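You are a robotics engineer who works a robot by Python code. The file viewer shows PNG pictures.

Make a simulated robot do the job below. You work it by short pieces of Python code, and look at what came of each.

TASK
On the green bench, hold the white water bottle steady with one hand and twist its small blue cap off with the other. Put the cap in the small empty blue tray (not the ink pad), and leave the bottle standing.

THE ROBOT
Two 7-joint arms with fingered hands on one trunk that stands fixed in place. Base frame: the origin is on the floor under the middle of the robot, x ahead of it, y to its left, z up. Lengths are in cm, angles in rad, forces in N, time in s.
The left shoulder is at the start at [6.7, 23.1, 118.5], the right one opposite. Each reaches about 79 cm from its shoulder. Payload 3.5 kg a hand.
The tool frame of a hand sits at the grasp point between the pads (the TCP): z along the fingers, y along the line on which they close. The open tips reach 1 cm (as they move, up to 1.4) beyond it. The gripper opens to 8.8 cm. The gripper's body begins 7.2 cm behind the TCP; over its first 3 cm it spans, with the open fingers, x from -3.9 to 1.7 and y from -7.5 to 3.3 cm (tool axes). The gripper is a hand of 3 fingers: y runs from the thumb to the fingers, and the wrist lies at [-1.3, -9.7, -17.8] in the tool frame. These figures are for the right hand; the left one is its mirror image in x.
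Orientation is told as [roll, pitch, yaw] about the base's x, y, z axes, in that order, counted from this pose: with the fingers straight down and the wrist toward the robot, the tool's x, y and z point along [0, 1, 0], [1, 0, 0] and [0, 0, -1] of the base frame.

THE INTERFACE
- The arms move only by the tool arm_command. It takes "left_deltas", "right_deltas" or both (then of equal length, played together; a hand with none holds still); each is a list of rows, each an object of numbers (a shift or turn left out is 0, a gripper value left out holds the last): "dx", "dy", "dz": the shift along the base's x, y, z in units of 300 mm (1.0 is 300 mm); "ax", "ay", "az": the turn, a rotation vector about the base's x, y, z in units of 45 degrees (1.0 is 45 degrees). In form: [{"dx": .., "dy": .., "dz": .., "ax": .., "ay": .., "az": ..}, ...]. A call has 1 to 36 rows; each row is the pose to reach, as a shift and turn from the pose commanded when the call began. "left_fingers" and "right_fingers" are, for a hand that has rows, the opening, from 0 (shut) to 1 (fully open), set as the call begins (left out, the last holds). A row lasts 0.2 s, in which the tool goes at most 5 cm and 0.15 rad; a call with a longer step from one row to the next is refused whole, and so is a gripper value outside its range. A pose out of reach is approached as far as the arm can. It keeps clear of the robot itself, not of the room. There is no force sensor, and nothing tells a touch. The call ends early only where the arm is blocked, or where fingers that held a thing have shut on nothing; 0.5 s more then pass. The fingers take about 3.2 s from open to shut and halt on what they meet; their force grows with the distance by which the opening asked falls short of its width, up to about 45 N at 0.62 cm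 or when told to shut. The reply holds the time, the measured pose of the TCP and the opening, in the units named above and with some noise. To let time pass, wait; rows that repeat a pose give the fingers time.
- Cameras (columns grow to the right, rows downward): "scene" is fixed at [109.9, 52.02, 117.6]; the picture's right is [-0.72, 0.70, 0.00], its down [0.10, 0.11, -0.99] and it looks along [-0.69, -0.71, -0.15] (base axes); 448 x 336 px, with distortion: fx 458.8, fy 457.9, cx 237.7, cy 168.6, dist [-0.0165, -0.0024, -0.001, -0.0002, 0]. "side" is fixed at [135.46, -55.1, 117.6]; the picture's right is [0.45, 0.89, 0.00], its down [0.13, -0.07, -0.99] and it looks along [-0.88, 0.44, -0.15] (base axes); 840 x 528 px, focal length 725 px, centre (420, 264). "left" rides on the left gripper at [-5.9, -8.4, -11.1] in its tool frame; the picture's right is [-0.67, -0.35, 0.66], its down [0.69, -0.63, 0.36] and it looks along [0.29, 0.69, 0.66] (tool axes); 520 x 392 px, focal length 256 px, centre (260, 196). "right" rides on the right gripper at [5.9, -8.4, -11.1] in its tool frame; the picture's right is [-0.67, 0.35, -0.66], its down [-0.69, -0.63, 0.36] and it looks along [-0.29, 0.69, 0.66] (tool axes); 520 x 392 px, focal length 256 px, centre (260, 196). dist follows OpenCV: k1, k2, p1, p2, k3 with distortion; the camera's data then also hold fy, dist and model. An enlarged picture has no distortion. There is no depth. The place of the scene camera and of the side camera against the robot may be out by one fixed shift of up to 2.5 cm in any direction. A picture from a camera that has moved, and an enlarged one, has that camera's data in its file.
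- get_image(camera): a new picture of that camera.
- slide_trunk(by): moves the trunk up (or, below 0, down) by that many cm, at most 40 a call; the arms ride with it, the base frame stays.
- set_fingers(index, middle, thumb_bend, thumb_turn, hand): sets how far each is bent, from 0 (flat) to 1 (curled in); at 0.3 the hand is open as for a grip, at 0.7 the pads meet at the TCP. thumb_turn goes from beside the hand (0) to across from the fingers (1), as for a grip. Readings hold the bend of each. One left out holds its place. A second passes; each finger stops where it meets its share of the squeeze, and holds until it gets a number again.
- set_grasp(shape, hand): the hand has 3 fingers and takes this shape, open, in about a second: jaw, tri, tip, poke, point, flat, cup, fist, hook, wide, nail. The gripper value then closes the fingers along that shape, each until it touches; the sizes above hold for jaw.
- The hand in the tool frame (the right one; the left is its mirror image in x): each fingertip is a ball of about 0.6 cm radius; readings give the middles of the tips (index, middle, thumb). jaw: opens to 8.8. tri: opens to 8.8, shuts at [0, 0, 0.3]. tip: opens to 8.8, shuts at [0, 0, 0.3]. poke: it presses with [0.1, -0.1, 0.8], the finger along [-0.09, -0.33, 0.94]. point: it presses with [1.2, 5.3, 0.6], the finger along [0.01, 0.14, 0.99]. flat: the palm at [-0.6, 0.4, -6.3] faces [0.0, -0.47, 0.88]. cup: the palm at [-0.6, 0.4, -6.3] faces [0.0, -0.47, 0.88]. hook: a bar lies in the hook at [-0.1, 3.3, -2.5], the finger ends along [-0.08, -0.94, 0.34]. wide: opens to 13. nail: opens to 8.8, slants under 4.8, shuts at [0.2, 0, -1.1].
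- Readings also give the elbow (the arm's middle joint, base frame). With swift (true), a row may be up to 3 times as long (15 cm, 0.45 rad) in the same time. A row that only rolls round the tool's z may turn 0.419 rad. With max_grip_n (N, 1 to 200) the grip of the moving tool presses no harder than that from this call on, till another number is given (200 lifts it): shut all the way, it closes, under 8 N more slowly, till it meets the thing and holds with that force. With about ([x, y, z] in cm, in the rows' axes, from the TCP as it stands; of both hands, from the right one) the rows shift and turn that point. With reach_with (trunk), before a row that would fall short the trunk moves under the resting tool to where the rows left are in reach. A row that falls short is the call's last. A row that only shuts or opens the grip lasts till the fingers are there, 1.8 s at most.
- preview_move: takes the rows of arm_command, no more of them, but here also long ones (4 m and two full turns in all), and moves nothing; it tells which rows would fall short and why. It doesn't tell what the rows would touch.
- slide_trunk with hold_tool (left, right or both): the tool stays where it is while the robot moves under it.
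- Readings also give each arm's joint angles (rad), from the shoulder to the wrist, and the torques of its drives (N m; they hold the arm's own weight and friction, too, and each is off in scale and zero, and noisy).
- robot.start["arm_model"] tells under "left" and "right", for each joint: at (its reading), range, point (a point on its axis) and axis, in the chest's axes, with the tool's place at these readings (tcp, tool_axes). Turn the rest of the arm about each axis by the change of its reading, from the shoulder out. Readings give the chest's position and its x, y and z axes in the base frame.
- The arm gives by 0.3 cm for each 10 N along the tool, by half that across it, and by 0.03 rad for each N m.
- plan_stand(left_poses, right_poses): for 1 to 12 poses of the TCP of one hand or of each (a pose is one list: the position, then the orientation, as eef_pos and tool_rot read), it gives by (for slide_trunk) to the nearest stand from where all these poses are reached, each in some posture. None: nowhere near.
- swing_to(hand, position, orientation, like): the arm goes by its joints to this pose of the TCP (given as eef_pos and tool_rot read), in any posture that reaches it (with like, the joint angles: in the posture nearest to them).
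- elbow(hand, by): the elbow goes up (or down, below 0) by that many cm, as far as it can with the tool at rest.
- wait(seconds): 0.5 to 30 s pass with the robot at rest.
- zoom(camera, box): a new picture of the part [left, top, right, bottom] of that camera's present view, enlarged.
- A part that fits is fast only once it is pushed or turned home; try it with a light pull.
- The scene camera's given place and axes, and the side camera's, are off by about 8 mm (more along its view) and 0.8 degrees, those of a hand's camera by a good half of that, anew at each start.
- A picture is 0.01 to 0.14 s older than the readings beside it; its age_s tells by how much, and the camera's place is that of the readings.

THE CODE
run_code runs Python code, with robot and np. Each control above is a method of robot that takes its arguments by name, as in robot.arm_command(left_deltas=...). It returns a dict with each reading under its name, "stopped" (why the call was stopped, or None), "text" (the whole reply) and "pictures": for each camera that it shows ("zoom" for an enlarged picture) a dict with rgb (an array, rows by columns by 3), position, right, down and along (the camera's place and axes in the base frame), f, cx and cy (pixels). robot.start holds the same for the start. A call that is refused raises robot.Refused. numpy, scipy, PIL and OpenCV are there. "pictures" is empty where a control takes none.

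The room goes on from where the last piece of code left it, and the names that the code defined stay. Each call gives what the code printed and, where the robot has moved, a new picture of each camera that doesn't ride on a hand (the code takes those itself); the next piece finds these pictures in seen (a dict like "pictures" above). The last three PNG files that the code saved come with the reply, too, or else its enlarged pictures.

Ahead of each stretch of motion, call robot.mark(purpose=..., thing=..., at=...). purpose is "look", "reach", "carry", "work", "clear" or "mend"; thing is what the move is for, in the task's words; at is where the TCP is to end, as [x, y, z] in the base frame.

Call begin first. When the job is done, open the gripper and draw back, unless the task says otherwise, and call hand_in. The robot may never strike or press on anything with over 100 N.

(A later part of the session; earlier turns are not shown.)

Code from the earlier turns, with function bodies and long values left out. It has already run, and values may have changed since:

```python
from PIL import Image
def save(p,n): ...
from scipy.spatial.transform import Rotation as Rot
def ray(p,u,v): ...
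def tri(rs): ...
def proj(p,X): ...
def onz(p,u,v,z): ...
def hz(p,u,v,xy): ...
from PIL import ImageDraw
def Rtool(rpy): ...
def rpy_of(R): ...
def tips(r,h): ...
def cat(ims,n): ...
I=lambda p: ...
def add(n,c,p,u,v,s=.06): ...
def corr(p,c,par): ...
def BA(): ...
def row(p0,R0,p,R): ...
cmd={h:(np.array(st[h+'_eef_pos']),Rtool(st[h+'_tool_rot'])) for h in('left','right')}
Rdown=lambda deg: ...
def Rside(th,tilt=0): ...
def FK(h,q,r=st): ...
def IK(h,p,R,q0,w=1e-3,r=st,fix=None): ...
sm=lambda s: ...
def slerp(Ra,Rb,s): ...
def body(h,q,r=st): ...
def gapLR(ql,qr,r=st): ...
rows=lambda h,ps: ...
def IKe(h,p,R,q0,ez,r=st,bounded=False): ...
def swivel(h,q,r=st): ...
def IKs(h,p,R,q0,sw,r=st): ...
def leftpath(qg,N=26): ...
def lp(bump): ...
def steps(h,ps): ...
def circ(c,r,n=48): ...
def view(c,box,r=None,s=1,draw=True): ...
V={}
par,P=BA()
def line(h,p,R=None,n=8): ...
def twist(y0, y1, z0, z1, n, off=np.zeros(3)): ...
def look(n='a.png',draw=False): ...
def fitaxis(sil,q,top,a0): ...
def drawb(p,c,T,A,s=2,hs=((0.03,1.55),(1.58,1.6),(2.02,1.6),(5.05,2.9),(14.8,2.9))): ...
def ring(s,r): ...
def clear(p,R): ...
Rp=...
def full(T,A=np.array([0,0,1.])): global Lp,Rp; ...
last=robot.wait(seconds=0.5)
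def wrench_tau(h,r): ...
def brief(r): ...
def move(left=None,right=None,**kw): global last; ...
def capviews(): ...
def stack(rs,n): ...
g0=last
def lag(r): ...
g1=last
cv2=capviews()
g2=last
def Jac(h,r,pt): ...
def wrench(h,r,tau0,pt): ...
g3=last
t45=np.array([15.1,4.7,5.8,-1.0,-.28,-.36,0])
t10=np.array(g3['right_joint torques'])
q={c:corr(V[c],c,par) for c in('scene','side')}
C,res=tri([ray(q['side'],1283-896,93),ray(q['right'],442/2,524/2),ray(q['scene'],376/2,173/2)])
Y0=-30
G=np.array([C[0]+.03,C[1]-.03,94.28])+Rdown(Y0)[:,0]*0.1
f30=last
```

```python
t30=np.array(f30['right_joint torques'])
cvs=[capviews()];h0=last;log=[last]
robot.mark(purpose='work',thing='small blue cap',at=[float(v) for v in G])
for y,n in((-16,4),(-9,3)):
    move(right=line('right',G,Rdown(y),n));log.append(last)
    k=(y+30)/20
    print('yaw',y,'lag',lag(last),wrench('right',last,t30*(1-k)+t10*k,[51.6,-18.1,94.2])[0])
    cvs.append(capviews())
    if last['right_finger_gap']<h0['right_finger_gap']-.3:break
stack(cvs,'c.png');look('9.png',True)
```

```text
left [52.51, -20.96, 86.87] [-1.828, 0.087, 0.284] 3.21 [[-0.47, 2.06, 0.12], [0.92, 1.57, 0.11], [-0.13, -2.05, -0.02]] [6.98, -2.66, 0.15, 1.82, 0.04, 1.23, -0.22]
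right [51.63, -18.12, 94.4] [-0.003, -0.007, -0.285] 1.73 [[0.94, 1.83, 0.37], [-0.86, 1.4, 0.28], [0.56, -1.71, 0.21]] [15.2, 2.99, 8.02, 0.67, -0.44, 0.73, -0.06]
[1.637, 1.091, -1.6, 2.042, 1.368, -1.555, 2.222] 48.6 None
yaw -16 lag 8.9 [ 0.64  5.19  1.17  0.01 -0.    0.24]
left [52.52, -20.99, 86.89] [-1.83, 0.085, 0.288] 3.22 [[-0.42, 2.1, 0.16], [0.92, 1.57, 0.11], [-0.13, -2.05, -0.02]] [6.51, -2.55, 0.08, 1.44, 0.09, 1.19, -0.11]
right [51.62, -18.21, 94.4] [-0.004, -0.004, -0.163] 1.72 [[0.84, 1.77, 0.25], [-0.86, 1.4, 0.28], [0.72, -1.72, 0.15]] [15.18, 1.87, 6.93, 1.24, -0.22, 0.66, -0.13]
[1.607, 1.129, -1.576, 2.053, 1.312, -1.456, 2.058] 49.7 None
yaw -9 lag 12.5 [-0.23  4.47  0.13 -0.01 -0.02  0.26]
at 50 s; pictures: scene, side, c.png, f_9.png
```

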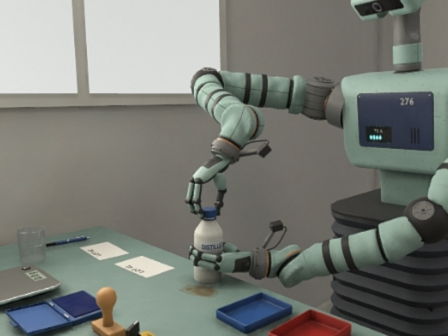

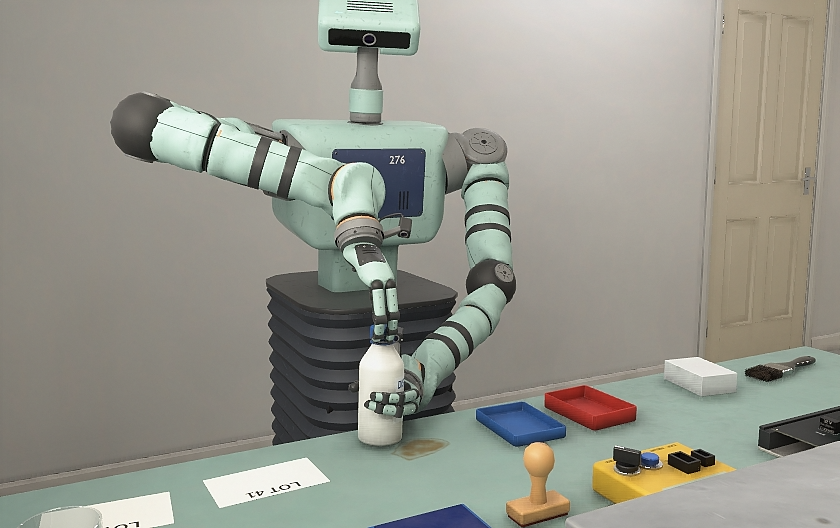

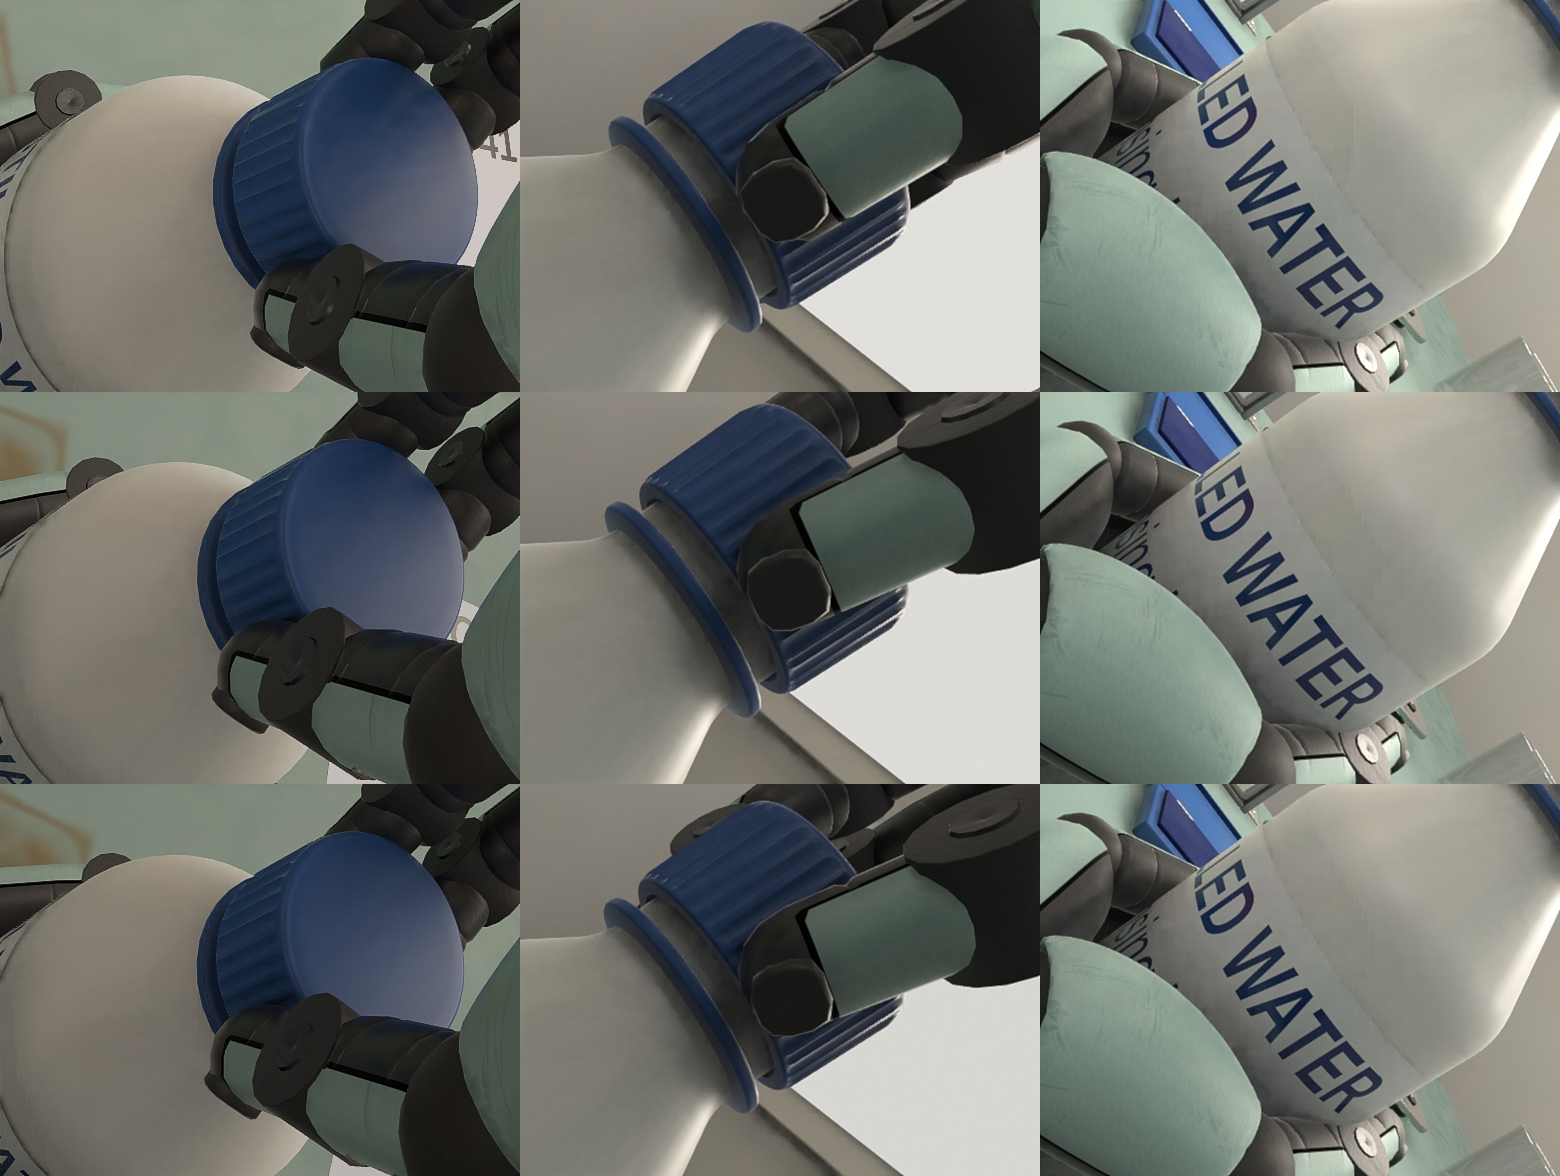

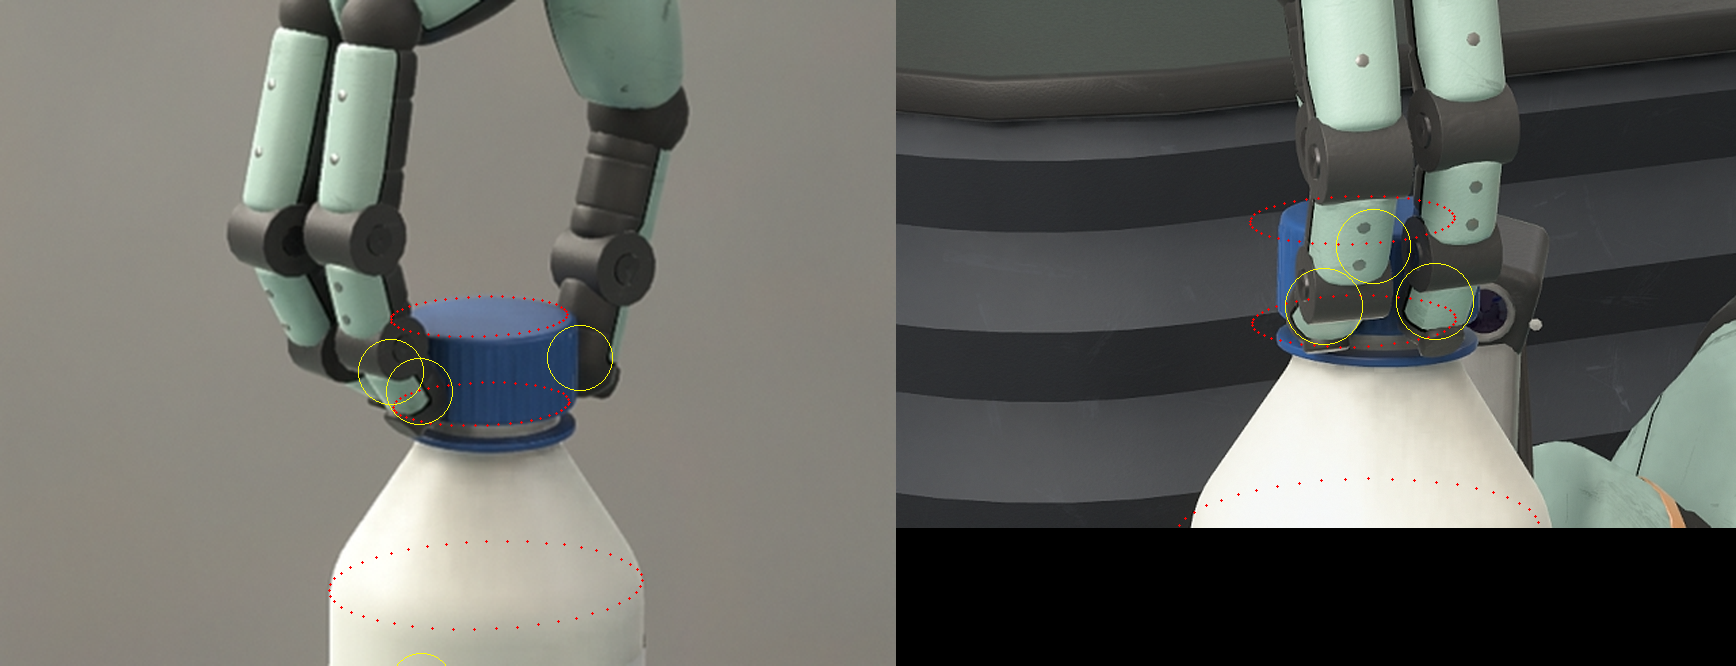

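```python
pz=robot.zoom(camera='left',box=[315,85,425,190])['pictures']['zoom'];qz=corr(pz,'left',par)
def align(ref,im):
    a=cv2.cvtColor(np.array(ref),cv2.COLOR_RGB2GRAY).astype(np.float32);b=cv2.cvtColor(np.array(im),cv2.COLOR_RGB2GRAY).astype(np.float32)
    tp=a[70:170,75:150];m=cv2.matchTemplate(b,tp,cv2.TM_CCOEFF_NORMED);y,x=np.unravel_index(m.argmax(),m.shape)
    sub=lambda l,c,r:(l-r)/(2*(l-2*c+r))
    return np.array([x+sub(m[y,x-1],m[y,x],m[y,x+1])-75,y+sub(m[y-1,x],m[y,x],m[y+1,x])-70])
ims=[]
for cv in cvs:
    sh=align(cvs[0][1],cv[1]);print(sh)
    b=np.array(cv[1])[:,:,2].astype(np.float32)
    M=cv2.getRotationMatrix2D((230+sh[0],110+sh[1]),-34,3);M[:,2]+=np.array([300,330])-[230+sh[0],110+sh[1]]
    w=cv2.warpAffine(b,M,(600,1000),flags=cv2.INTER_CUBIC)
    w=(w-cv2.GaussianBlur(w,(0,0),12))*9+128
    im=Image.fromarray(np.clip(w,0,255).astype(np.uint8)).convert('RGB');d=ImageDraw.Draw(im)
    for y in range(100,1000,50):d.line([(0,y),(30,y)],fill='red')
    ims.append(im)
cat(ims,'a.png')
```

```text
Traceback (most recent call last):
  File "code42", line 10, in <module>
    sh=align(cvs[0][1],cv[1]);print(sh)
  File "code42", line 4, in align
    a=cv2.cvtColor(np.array(ref),cv2.COLOR_RGB2GRAY).astype(np.float32);b=cv2.cvtColor(np.array(im),cv2.COLOR_RGB2GRAY).astype(np.float32)
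      ^^^^^^^^^^^^
AttributeError: 'list' object has no attribute 'cvtColor'
at 50 s; pictures: 203_zoom.png
```

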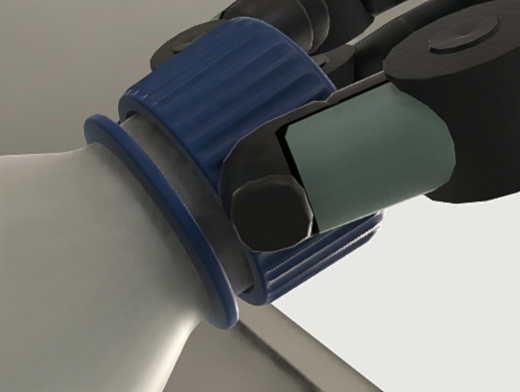

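```python
cvB=cv2
import cv2
def ribs(lst,n='a.png'):
    ims=[]
    for cv in lst:
        sh=align(lst[0][1],cv[1]);print(sh)
        b=np.array(cv[1])[:,:,2].astype(np.float32)
        M=cv2.getRotationMatrix2D((float(230+sh[0]),float(110+sh[1])),-34,3);M[:,2]+=np.array([300,330])-[230+sh[0],110+sh[1]]
        w=cv2.warpAffine(b,M,(600,1000),flags=cv2.INTER_CUBIC)
        w=(cv2.GaussianBlur(w,(0,0),sigmaX=5,sigmaY=1.5)-cv2.GaussianBlur(w,(0,0),14))*12+128
        im=Image.fromarray(np.clip(w,0,255).astype(np.uint8)).convert('RGB');d=ImageDraw.Draw(im)
        for y in range(100,1000,50):d.line([(295,y),(305,y)],fill='red')
        ims.append(im)
    cat(ims,n)
ribs(cvs)
```

```text
[-0. -0.]
[-4.   -6.98]
[-4.9  -2.55]
at 50 s; pictures: a.png
```

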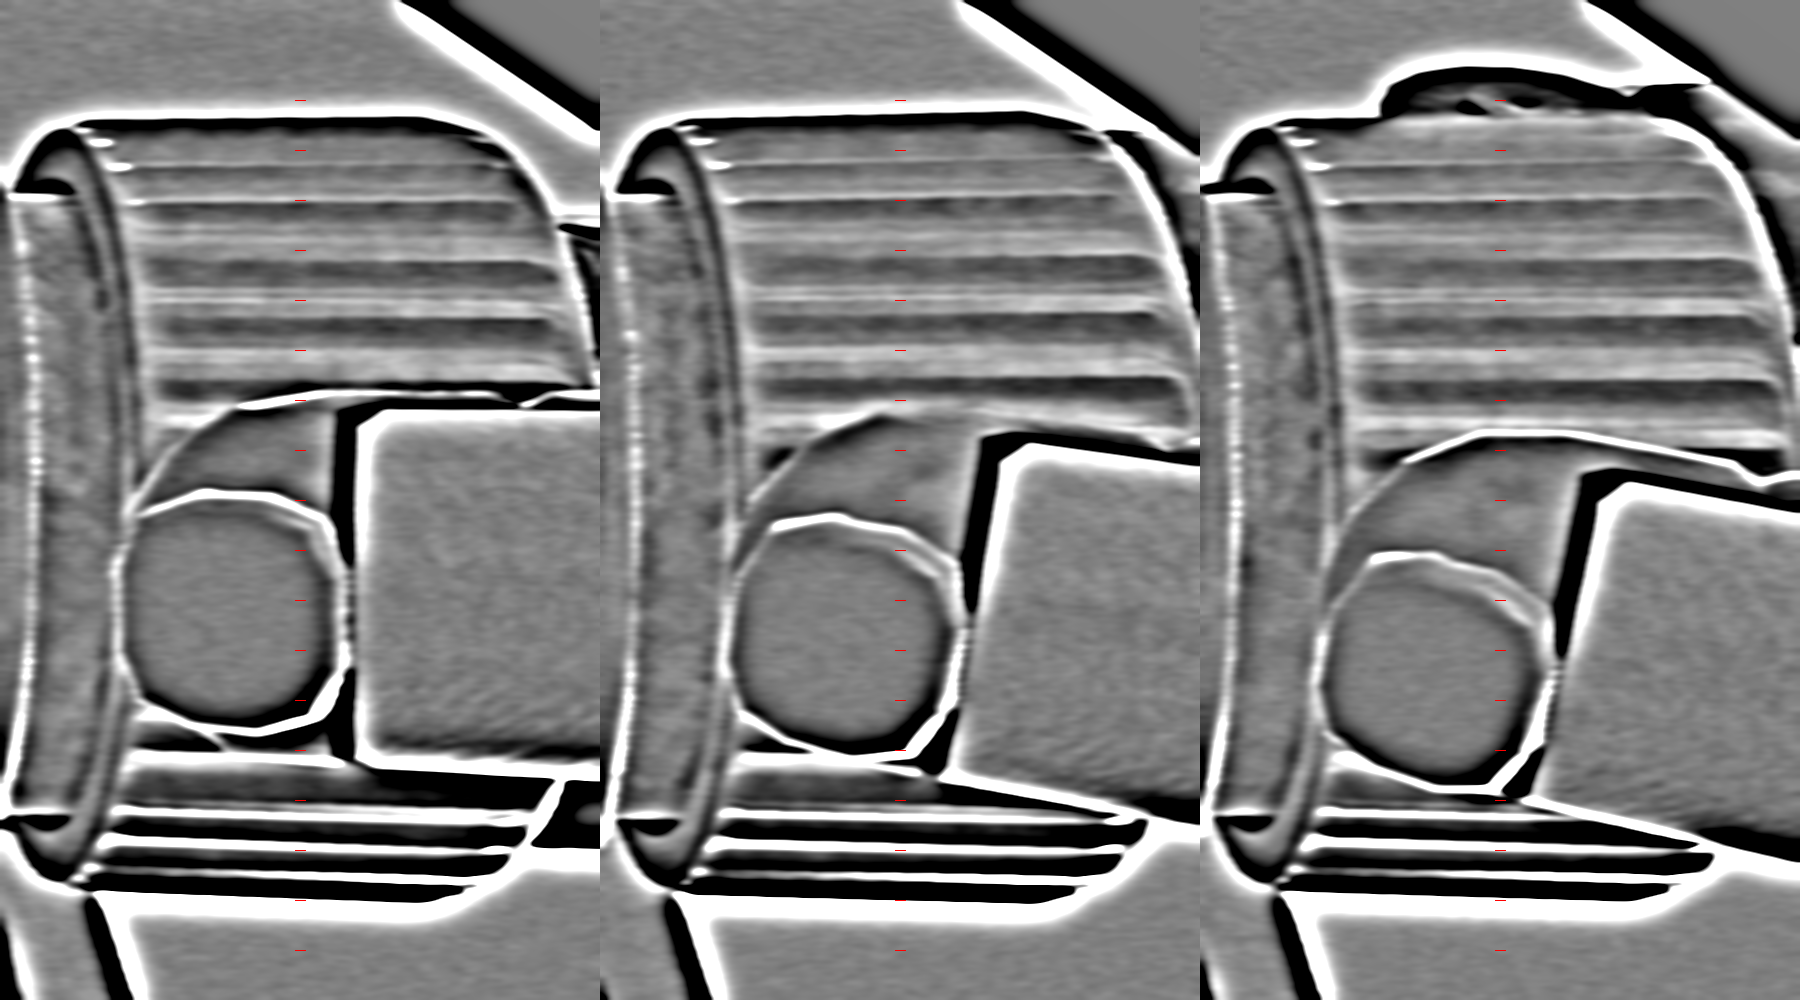

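```python
cvs=[cvs[-1]]
for y,n in((-3,2),(3,2)):
    prev=last
    move(right=line('right',G,Rdown(y),n));log.append(last)
    k=(y+30)/20
    print('yaw',y,'lag',lag(last),wrench('right',last,t30*(1-k)+t10*k,[51.6,-18.1,94.2])[0],wrench('left',last,np.array(f30['left_joint torques']),[51.6,-18.1,94.2])[0])
    cvs.append(capviews())
    if last['right_finger_gap']<prev['right_finger_gap']-.2 or lag(last)<lag(prev)-2:break
stack(cvs,'c.png');ribs(cvs)
```

```text
left [52.51, -20.95, 86.92] [-1.83, 0.086, 0.293] 3.22 [[-0.42, 2.1, 0.16], [0.92, 1.57, 0.11], [-0.12, -1.94, 0.02]] [6.82, -3.02, -0.16, 0.77, 0.23, 1.64, -0.23]
right [51.57, -18.16, 94.42] [-0.005, 0.001, -0.069] 1.66 [[0.84, 1.77, 0.25], [-0.82, 1.29, 0.32], [0.72, -1.72, 0.15]] [14.68, 2.52, 7.87, 1.68, -0.25, 1.15, -0.35]
[1.587, 1.157, -1.56, 2.056, 1.281, -1.37, 1.925] 50.6 None
yaw -3 lag 12.3 [ 0.01  6.18  0.41  0.02 -0.01  0.61] [ 1.31 -4.27 -4.27 -0.01  0.01 -0.5 ]
left [52.47, -20.83, 86.99] [-1.83, 0.085, 0.295] 3.22 [[-0.42, 2.1, 0.16], [0.92, 1.57, 0.11], [-0.12, -1.94, 0.02]] [6.05, -2.87, -0.58, 1.4, 0.14, 1.94, -0.26]
right [51.64, -18.18, 94.31] [-0.008, -0.005, 0.034] 1.65 [[0.84, 1.77, 0.25], [-0.87, 1.17, 0.17], [0.83, -1.78, 0.21]] [14.94, 1.94, 8.48, 1.86, -0.25, 1.49, -0.35]
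[1.567, 1.182, -1.545, 2.058, 1.251, -1.286, 1.789] 51.2 None
yaw 3 lag 14.6 [ 0.57  7.79  0.68  0.02 -0.    0.67] [ 0.99 -4.85 -5.01 -0.01  0.02 -0.76]
[-0. -0.]
[-1.82  0.1 ]
[-3.54 -1.56]
at 51 s; pictures: scene, side, c.png, a.png
```

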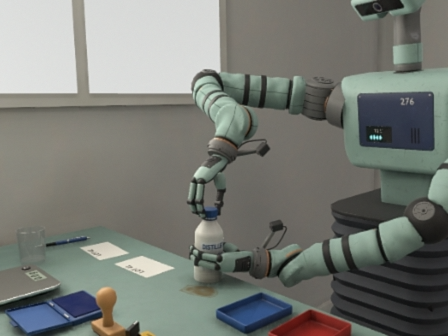

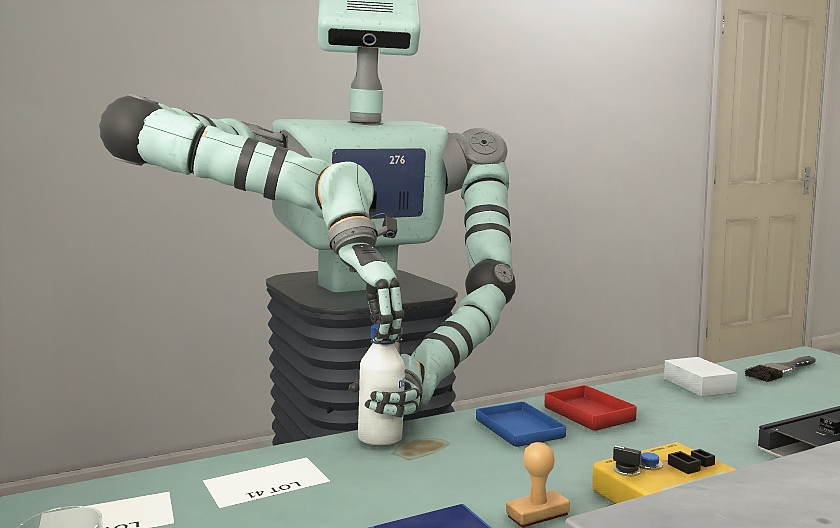

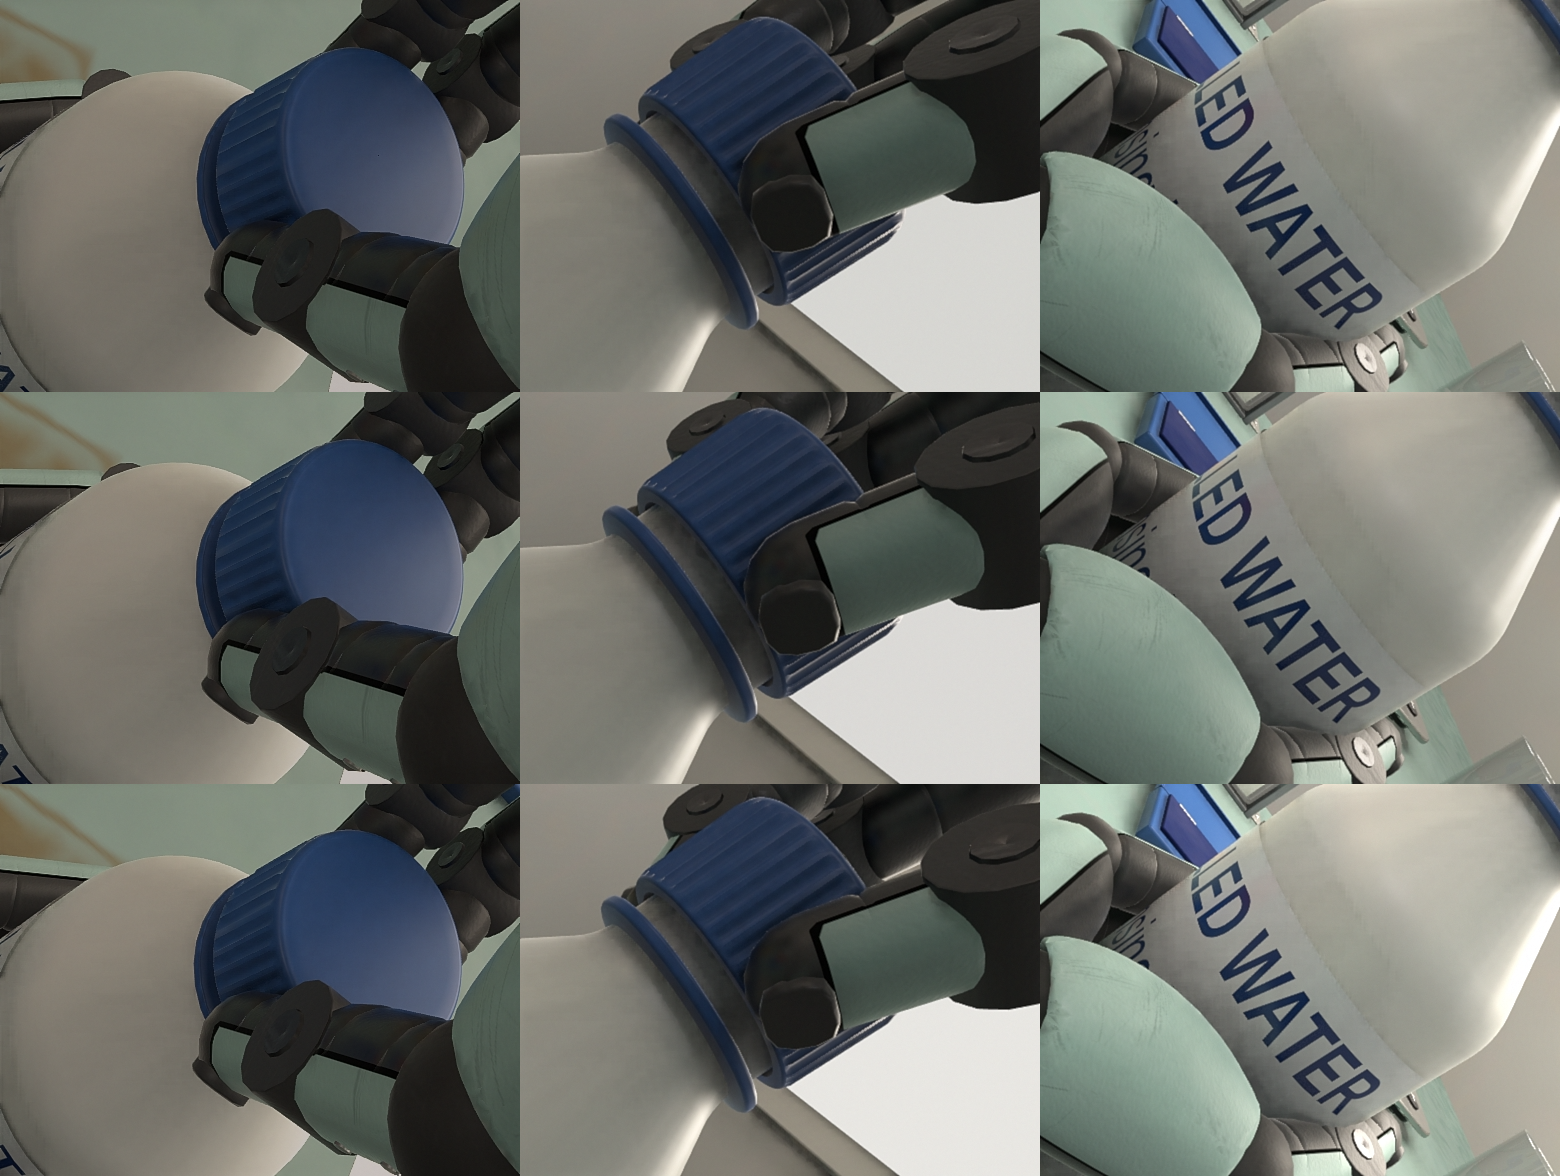

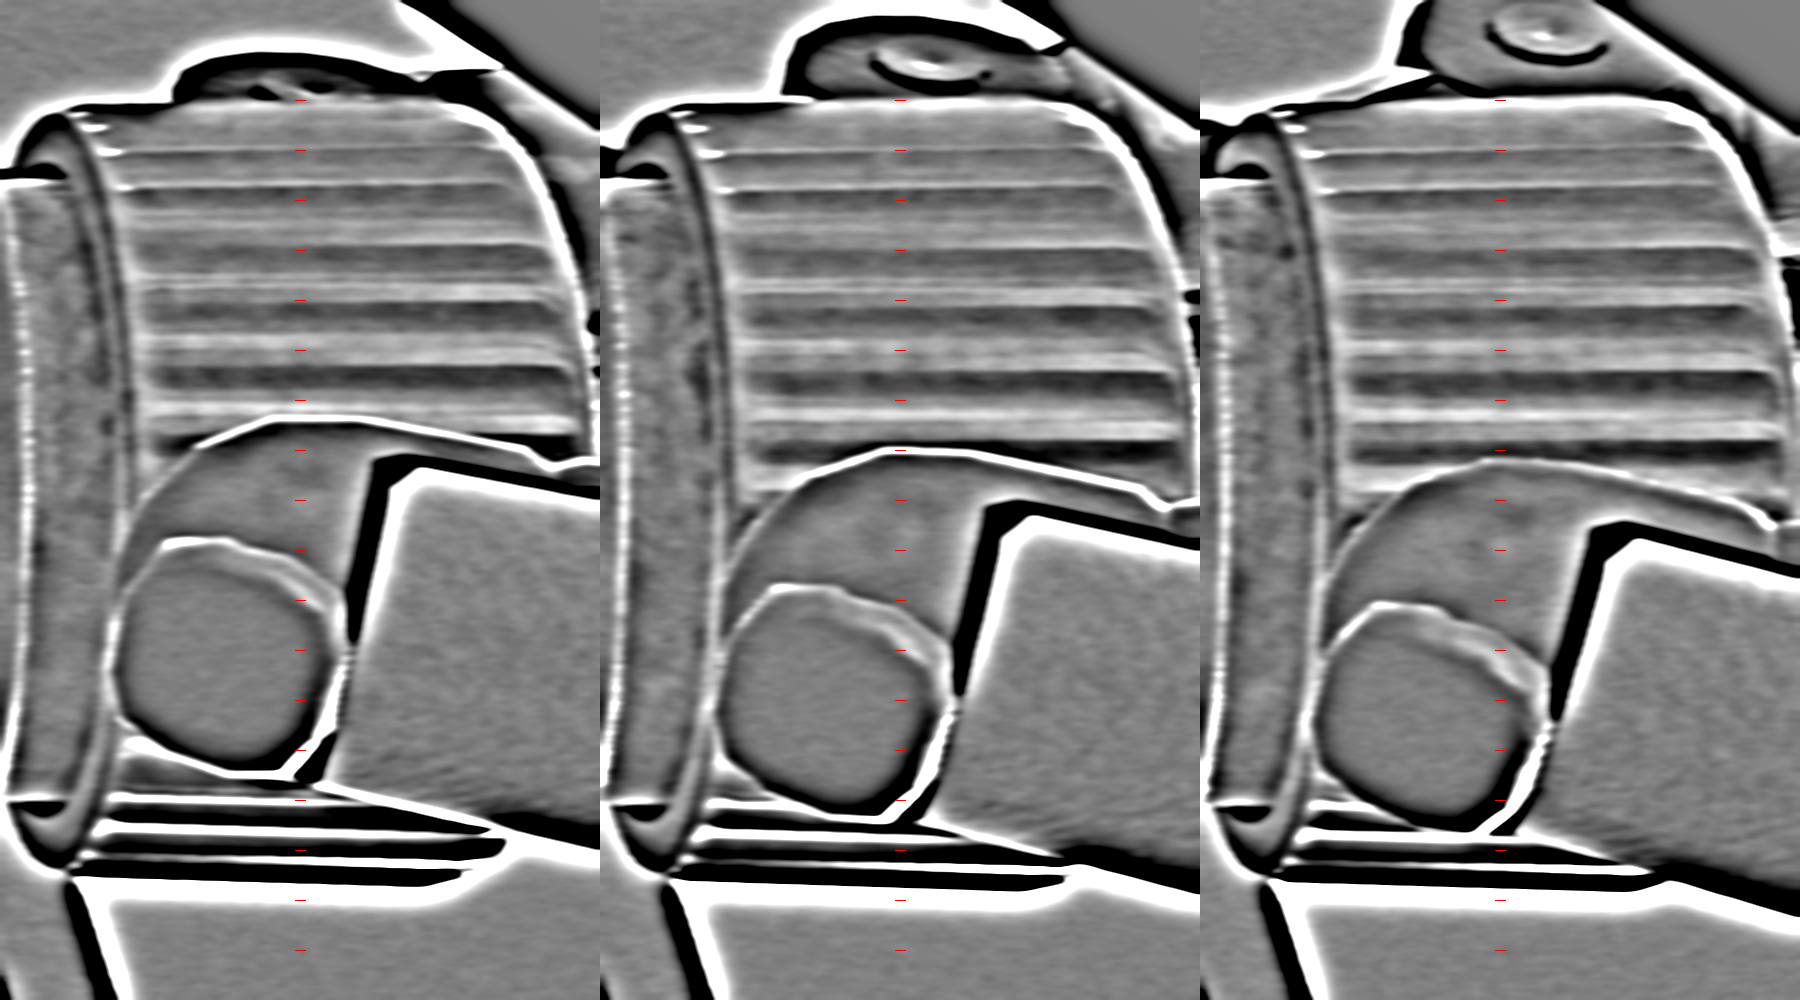

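```python
cvs=[cvs[-1]]
for y,n in((9,2),(15,2)):
    prev=last
    move(right=line('right',G,Rdown(y),n));log.append(last)
    k=min((y+30)/20,1.7)
    print('yaw',y,'lag',lag(last),wrench('right',last,t30*(1-k)+t10*k,[51.6,-18.1,94.2])[0],wrench('left',last,np.array(f30['left_joint torques']),[51.6,-18.1,94.2])[0])
    cvs.append(capviews())
    if last['right_finger_gap']<prev['right_finger_gap']-.2 or lag(last)<lag(prev)-2:break
stack(cvs,'c.png');ribs(cvs)
```

```text
left [52.44, -20.78, 86.89] [-1.83, 0.085, 0.295] 3.22 [[-0.42, 2.1, 0.16], [0.92, 1.57, 0.11], [-0.12, -1.94, 0.02]] [6.0, -3.61, -0.62, 0.54, 0.11, 1.97, -0.24]
right [51.67, -18.15, 94.31] [-0.005, -0.003, 0.137] 1.6 [[0.74, 1.76, 0.3], [-0.95, 1.11, 0.17], [1.14, -1.69, 0.24]] [14.87, 1.32, 8.72, 2.46, -0.04, 1.88, -0.34]
[1.571, 1.211, -1.552, 2.053, 1.243, -1.176, 1.635] 52.1 None
yaw 9 lag 21.7 [-0.02  9.42  0.56  0.02 -0.    0.72] [ 0.7  -4.45 -5.5  -0.02  0.01 -0.82]
left [52.45, -20.8, 86.88] [-1.828, 0.085, 0.297] 3.22 [[-0.42, 2.1, 0.16], [0.92, 1.57, 0.11], [-0.12, -1.94, 0.02]] [5.95, -2.97, -0.88, 1.23, 0.11, 2.08, -0.29]
right [51.66, -18.18, 94.4] [-0.008, -0.007, 0.247] 1.6 [[0.64, 1.88, 0.33], [-0.93, 1.0, 0.18], [1.42, -1.58, 0.14]] [15.11, 1.54, 8.71, 3.0, -0.01, 1.99, -0.29]
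[1.555, 1.232, -1.543, 2.042, 1.241, -1.08, 1.473] 52.8 None
yaw 15 lag 27.4 [-0.33  9.74  1.17  0.02 -0.01  0.69] [ 0.86 -5.16 -5.57 -0.01  0.02 -0.85]
[-0. -0.]
[-3.2  -3.41]
[-6.8  -6.57]
at 53 s; pictures: scene, side, c.png, a.png
```

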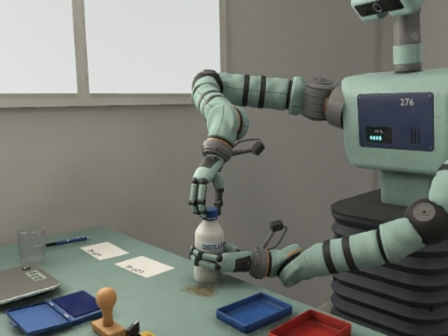

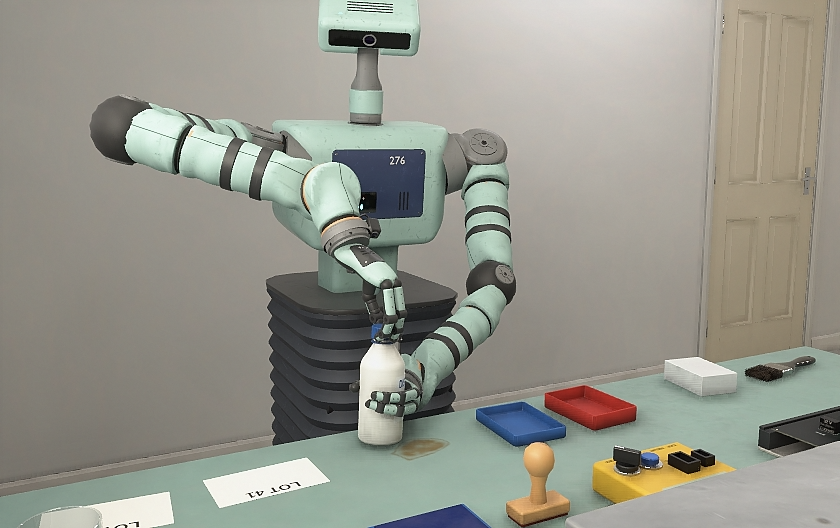

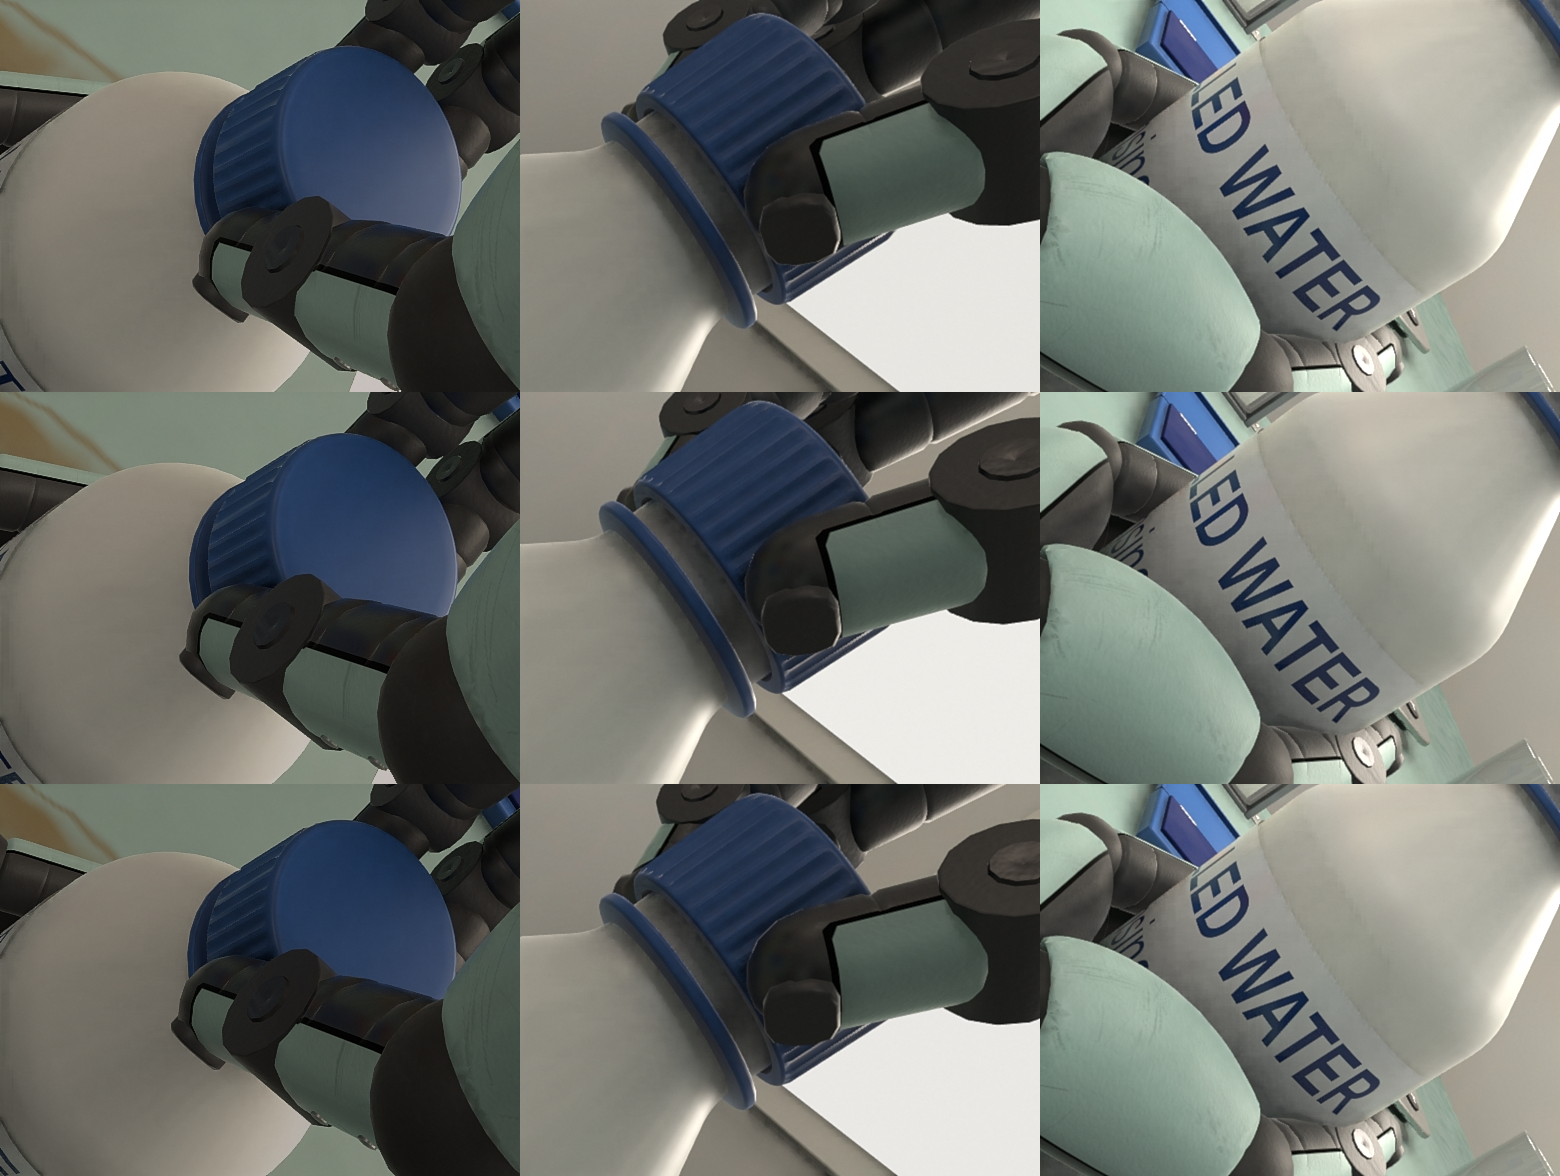

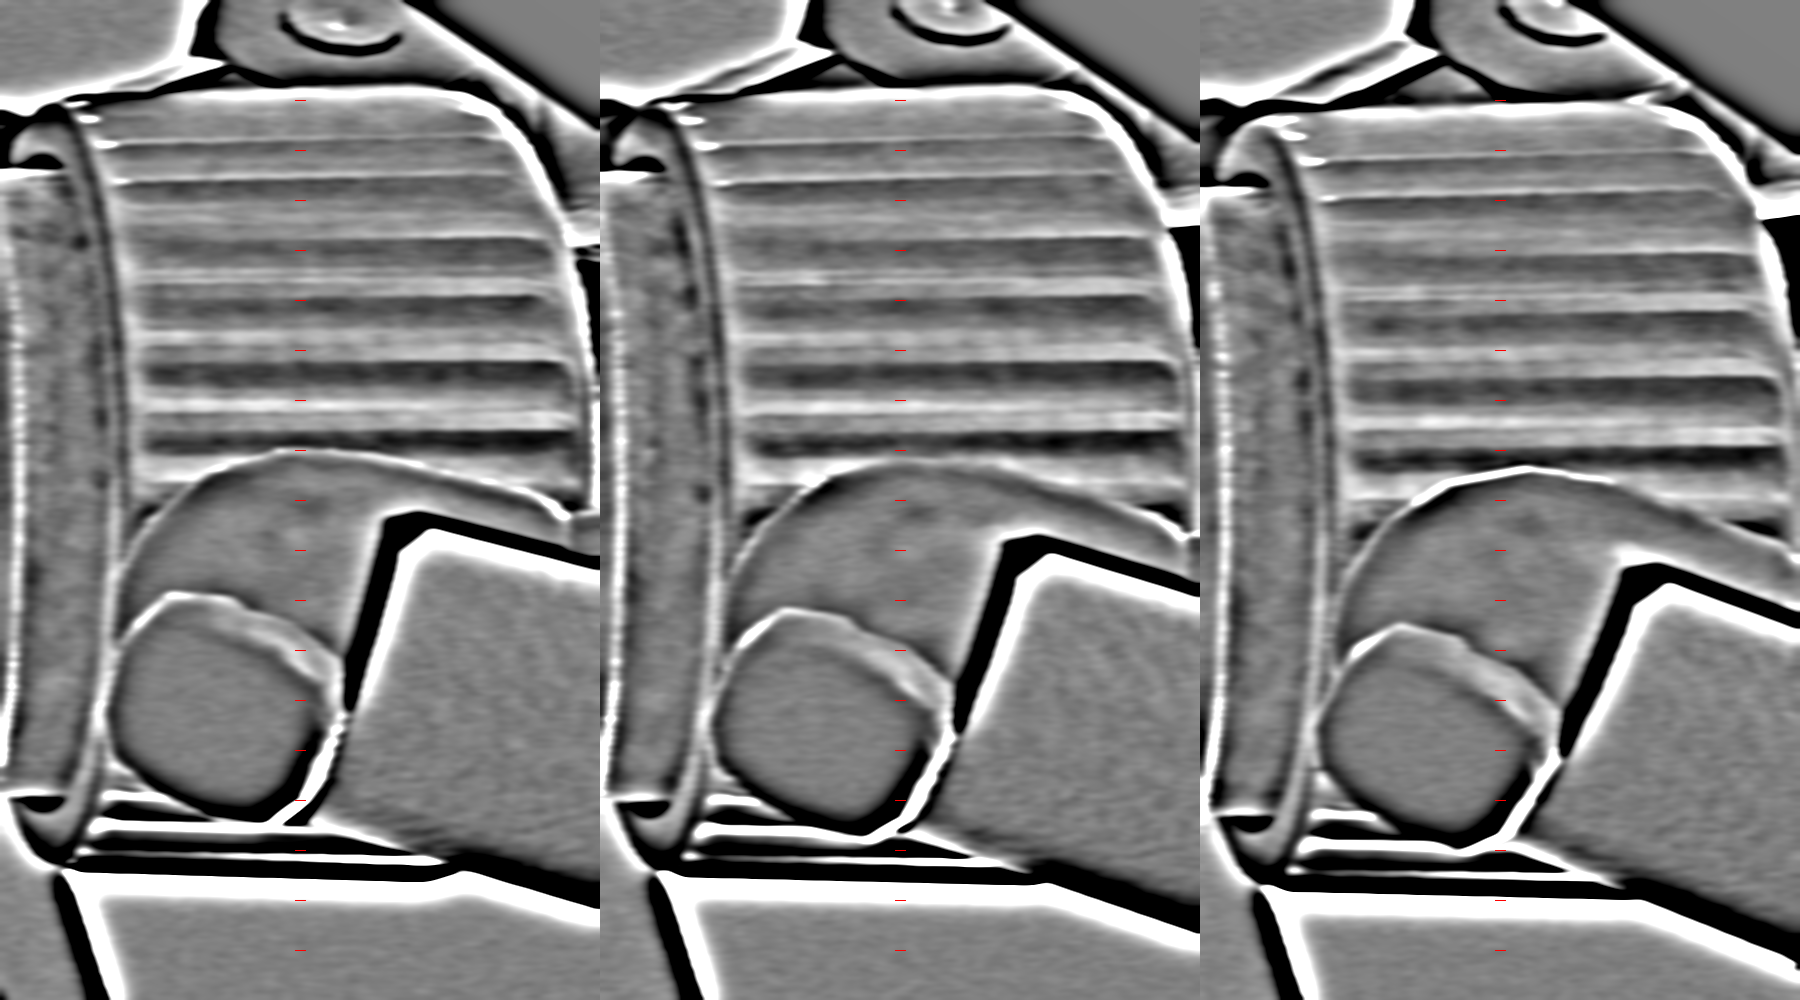

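```python
def Rtilt(psi,beta): return Rdown(psi)@Rot.from_rotvec([0,np.radians(beta),0]).as_matrix()
print(Rtilt(-20,68))
CC=np.array([51.6,-18.2,94.32]);loc=np.array([-.12,0,.2]);sag=np.array([0,0,-.1])
ps=[(G,Rdown(y)) for y in(11,5,-1,-6)]
n=14
for i in range(1,n+1):
    s=sm(i/n);R=Rtilt(-6-14*min(1,i/5),68*s);ps.append((G*(1-s)+s*(CC+sag-Rtilt(-20,68)@loc),R))
print(steps('right',ps))
tw=[(CC+sag-Rtilt(y,68)@loc,Rtilt(y,68)) for y in range(-10,71,10)]
print(robot.preview_move(right_deltas=rows('right',ps+tw))['text'])
q=np.array(last['right_joint angles'])
for p,R in ps+tw:
    q,e=IK('right',p,R,q,w=.02,r=last);print(q,round(e,3),FK('right',q,last)[2][[3,5]].ravel(),round(gapLR(last['left_joint angles'],q,last),1))
```

```text
[[ 0.13  0.94  0.32]
 [ 0.35 -0.34  0.87]
 [ 0.93  0.   -0.37]]
(np.float64(0.02464063879599682), 0.126294670654517)
right hand would fall short: row 27 (row 27: the arm is stretched; short by 0.1 cm and 0.087 rad; the last pose is in reach with the trunk moved by -10.0 cm; with reach_with the robot looks for a place from which the rows are in reach)
right fingertips at the last pose, as now bent (base frame): [[51.8, -16.2, 95.1], [52.1, -17.3, 93.6], [50.5, -19.4, 95.8]]
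[ 1.55  1.22 -1.55  2.03  1.24 -1.11  1.54] 0.0 [ 28.13 -44.63 120.78  42.41 -21.26 112.06] 3.8
[ 1.57  1.19 -1.55  2.04  1.24 -1.2   1.69] 0.0 [ 28.64 -44.1  120.82  42.14 -20.28 112.06] 3.7
[ 1.58  1.17 -1.56  2.04  1.26 -1.3   1.84] 0.0 [ 29.22 -43.46 120.91  41.97 -19.27 112.06] 3.6
[ 1.6   1.14 -1.58  2.04  1.29 -1.38  1.96] 0.0 [ 29.73 -42.86 121.03  41.91 -18.42 112.06] 3.5
[ 1.6   1.14 -1.58  2.04  1.29 -1.4   2.03] 0.0 [ 29.82 -42.75 121.02  41.86 -18.25 112.03] 3.5
[ 1.59  1.15 -1.57  2.05  1.28 -1.39  2.09] 0.0 [ 29.55 -43.09 120.86  41.69 -18.61 111.94] 3.5
[ 1.56  1.18 -1.55  2.06  1.24 -1.35  2.15] 0.0 [ 28.97 -43.8  120.53  41.35 -19.4  111.72] 3.5
[ 1.52  1.21 -1.53  2.09  1.18 -1.29  2.22] 0.0 [ 28.13 -44.74 120.04  40.81 -20.47 111.3 ] 3.6
[ 1.46  1.25 -1.5   2.12  1.09 -1.22  2.31] 0.0 [ 27.1  -45.8  119.37  40.07 -21.68 110.62] 3.6
[ 1.39  1.3  -1.46  2.14  0.97 -1.08  2.34] 0.0 [ 25.65 -47.09 118.61  39.4  -23.5  109.64] 3.6
[ 1.3   1.34 -1.42  2.15  0.82 -0.94  2.39] 0.0 [ 24.2  -48.23 117.69  38.75 -25.26 108.38] 3.6
[ 1.2   1.37 -1.36  2.15  0.66 -0.81  2.47] 0.0 [ 22.82 -49.17 116.52  38.16 -26.85 106.9 ] 3.7
[ 1.07  1.38 -1.28  2.14  0.48 -0.69  2.56] 0.0 [ 21.52 -49.9  115.03  37.67 -28.2  105.29] 3.7
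[ 0.94  1.37 -1.17  2.12  0.31 -0.59  2.66] 0.0 [ 20.29 -50.42 113.19  37.27 -29.27 103.68] 3.7
[ 0.8   1.35 -1.05  2.1   0.17 -0.51  2.74] 0.0 [ 19.11 -50.7  111.17  36.98 -30.05 102.2 ] 3.7
[ 0.7   1.31 -0.95  2.07  0.06 -0.45  2.79] 0.0 [ 18.09 -50.76 109.28  36.79 -30.56 101.  ] 3.7
[ 0.63  1.28 -0.89  2.06 -0.01 -0.41  2.81] 0.0 [ 17.38 -50.7  107.91  36.68 -30.85 100.19] 3.7
[ 0.6   1.27 -0.86  2.05 -0.04 -0.4   2.82] 0.0 [ 17.11 -50.65 107.4   36.65 -30.95  99.9 ] 3.7
[ 0.68  1.3  -0.93  1.94 -0.11 -0.09  2.74] 0.0 [ 18.04 -50.7  108.96  39.08 -33.34  99.9 ] 3.7
[ 0.78  1.3  -1.02  1.81 -0.2   0.22  2.67] 0.0 [ 19.5  -50.25 109.91  41.9  -35.29  99.9 ] 3.7
[ 0.87  1.26 -1.08  1.66 -0.32  0.51  2.6 ] 0.0 [ 21.33 -49.33 110.18  45.01 -36.71  99.9 ] 3.8
[ 0.96  1.2  -1.14  1.49 -0.43  0.81  2.51] 0.0 [ 23.51 -47.9  110.07  48.33 -37.57  99.9 ] 4.1
[ 1.05  1.11 -1.19  1.31 -0.54  1.11  2.39] 0.0 [ 26.   -45.88 109.84  51.74 -37.85  99.9 ] 4.3
[ 1.14  1.01 -1.25  1.1  -0.66  1.41  2.24] 0.001 [ 28.71 -43.14 109.66  55.15 -37.52  99.91] 4.4
[ 1.23  0.87 -1.33  0.85 -0.8   1.75  2.04] 0.001 [ 31.51 -39.38 109.54  58.45 -36.61  99.91] 4.3
[ 1.32  0.67 -1.47  0.47 -0.99  2.19  1.7 ] 0.003 [ 34.34 -33.39 109.13  61.51 -35.15  99.93] 4.2
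[ 1.38  0.52 -1.61  0.2  -1.18  2.53  1.36] 0.093 [ 35.48 -28.79 108.74  62.71 -33.65 100.94] 4.1
at 53 s; pictures: scene, side
```

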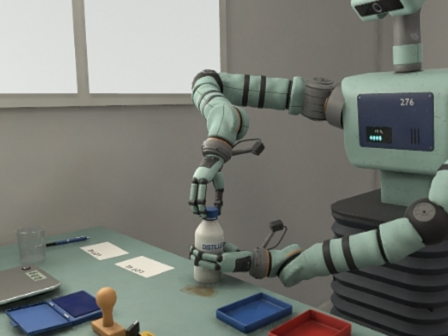

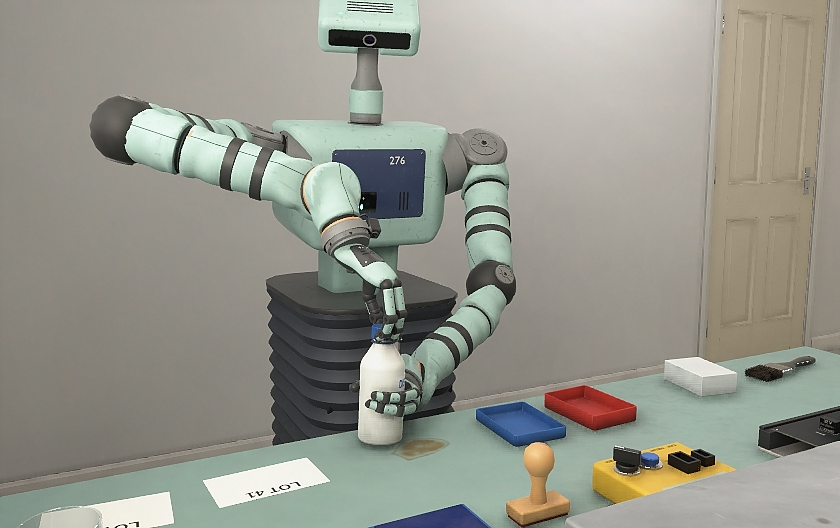

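```python
BETA=66
ps=[(G,Rdown(y)) for y in(10,4,0)]
n=14
GS=CC+sag-Rtilt(0,BETA)@loc
for i in range(1,n+1):
    s=sm(i/n);ps.append((G*(1-s)+s*GS,Rtilt(0,BETA*s)))
robot.mark(purpose='mend',thing='small blue cap',at=[float(v) for v in GS])
move(right=ps,right_fingers=0.58);print(GS)
look('10.png',True)
```

```text
left [52.35, -21.19, 86.87] [-1.826, 0.082, 0.279] 3.21 [[-0.29, 2.02, 0.09], [0.96, 1.61, 0.0], [-0.05, -1.93, 0.04]] [6.36, -0.79, 1.14, 0.53, 0.54, 0.63, 0.06]
right [51.45, -18.25, 94.53] [1.149, 0.001, 0.003] 5.21 [[0.67, 3.2, 0.31], [-0.65, 3.15, 0.33], [-0.03, -3.36, 0.21]] [11.35, 6.8, 6.04, -0.21, 0.14, 0.66, -0.11]
[1.337, 1.372, -1.752, 1.848, 1.07, 0.37, 1.48] 56.4 None
[ 51.6  -18.33  94.41]
at 56 s; pictures: scene, side, f_10.png
```

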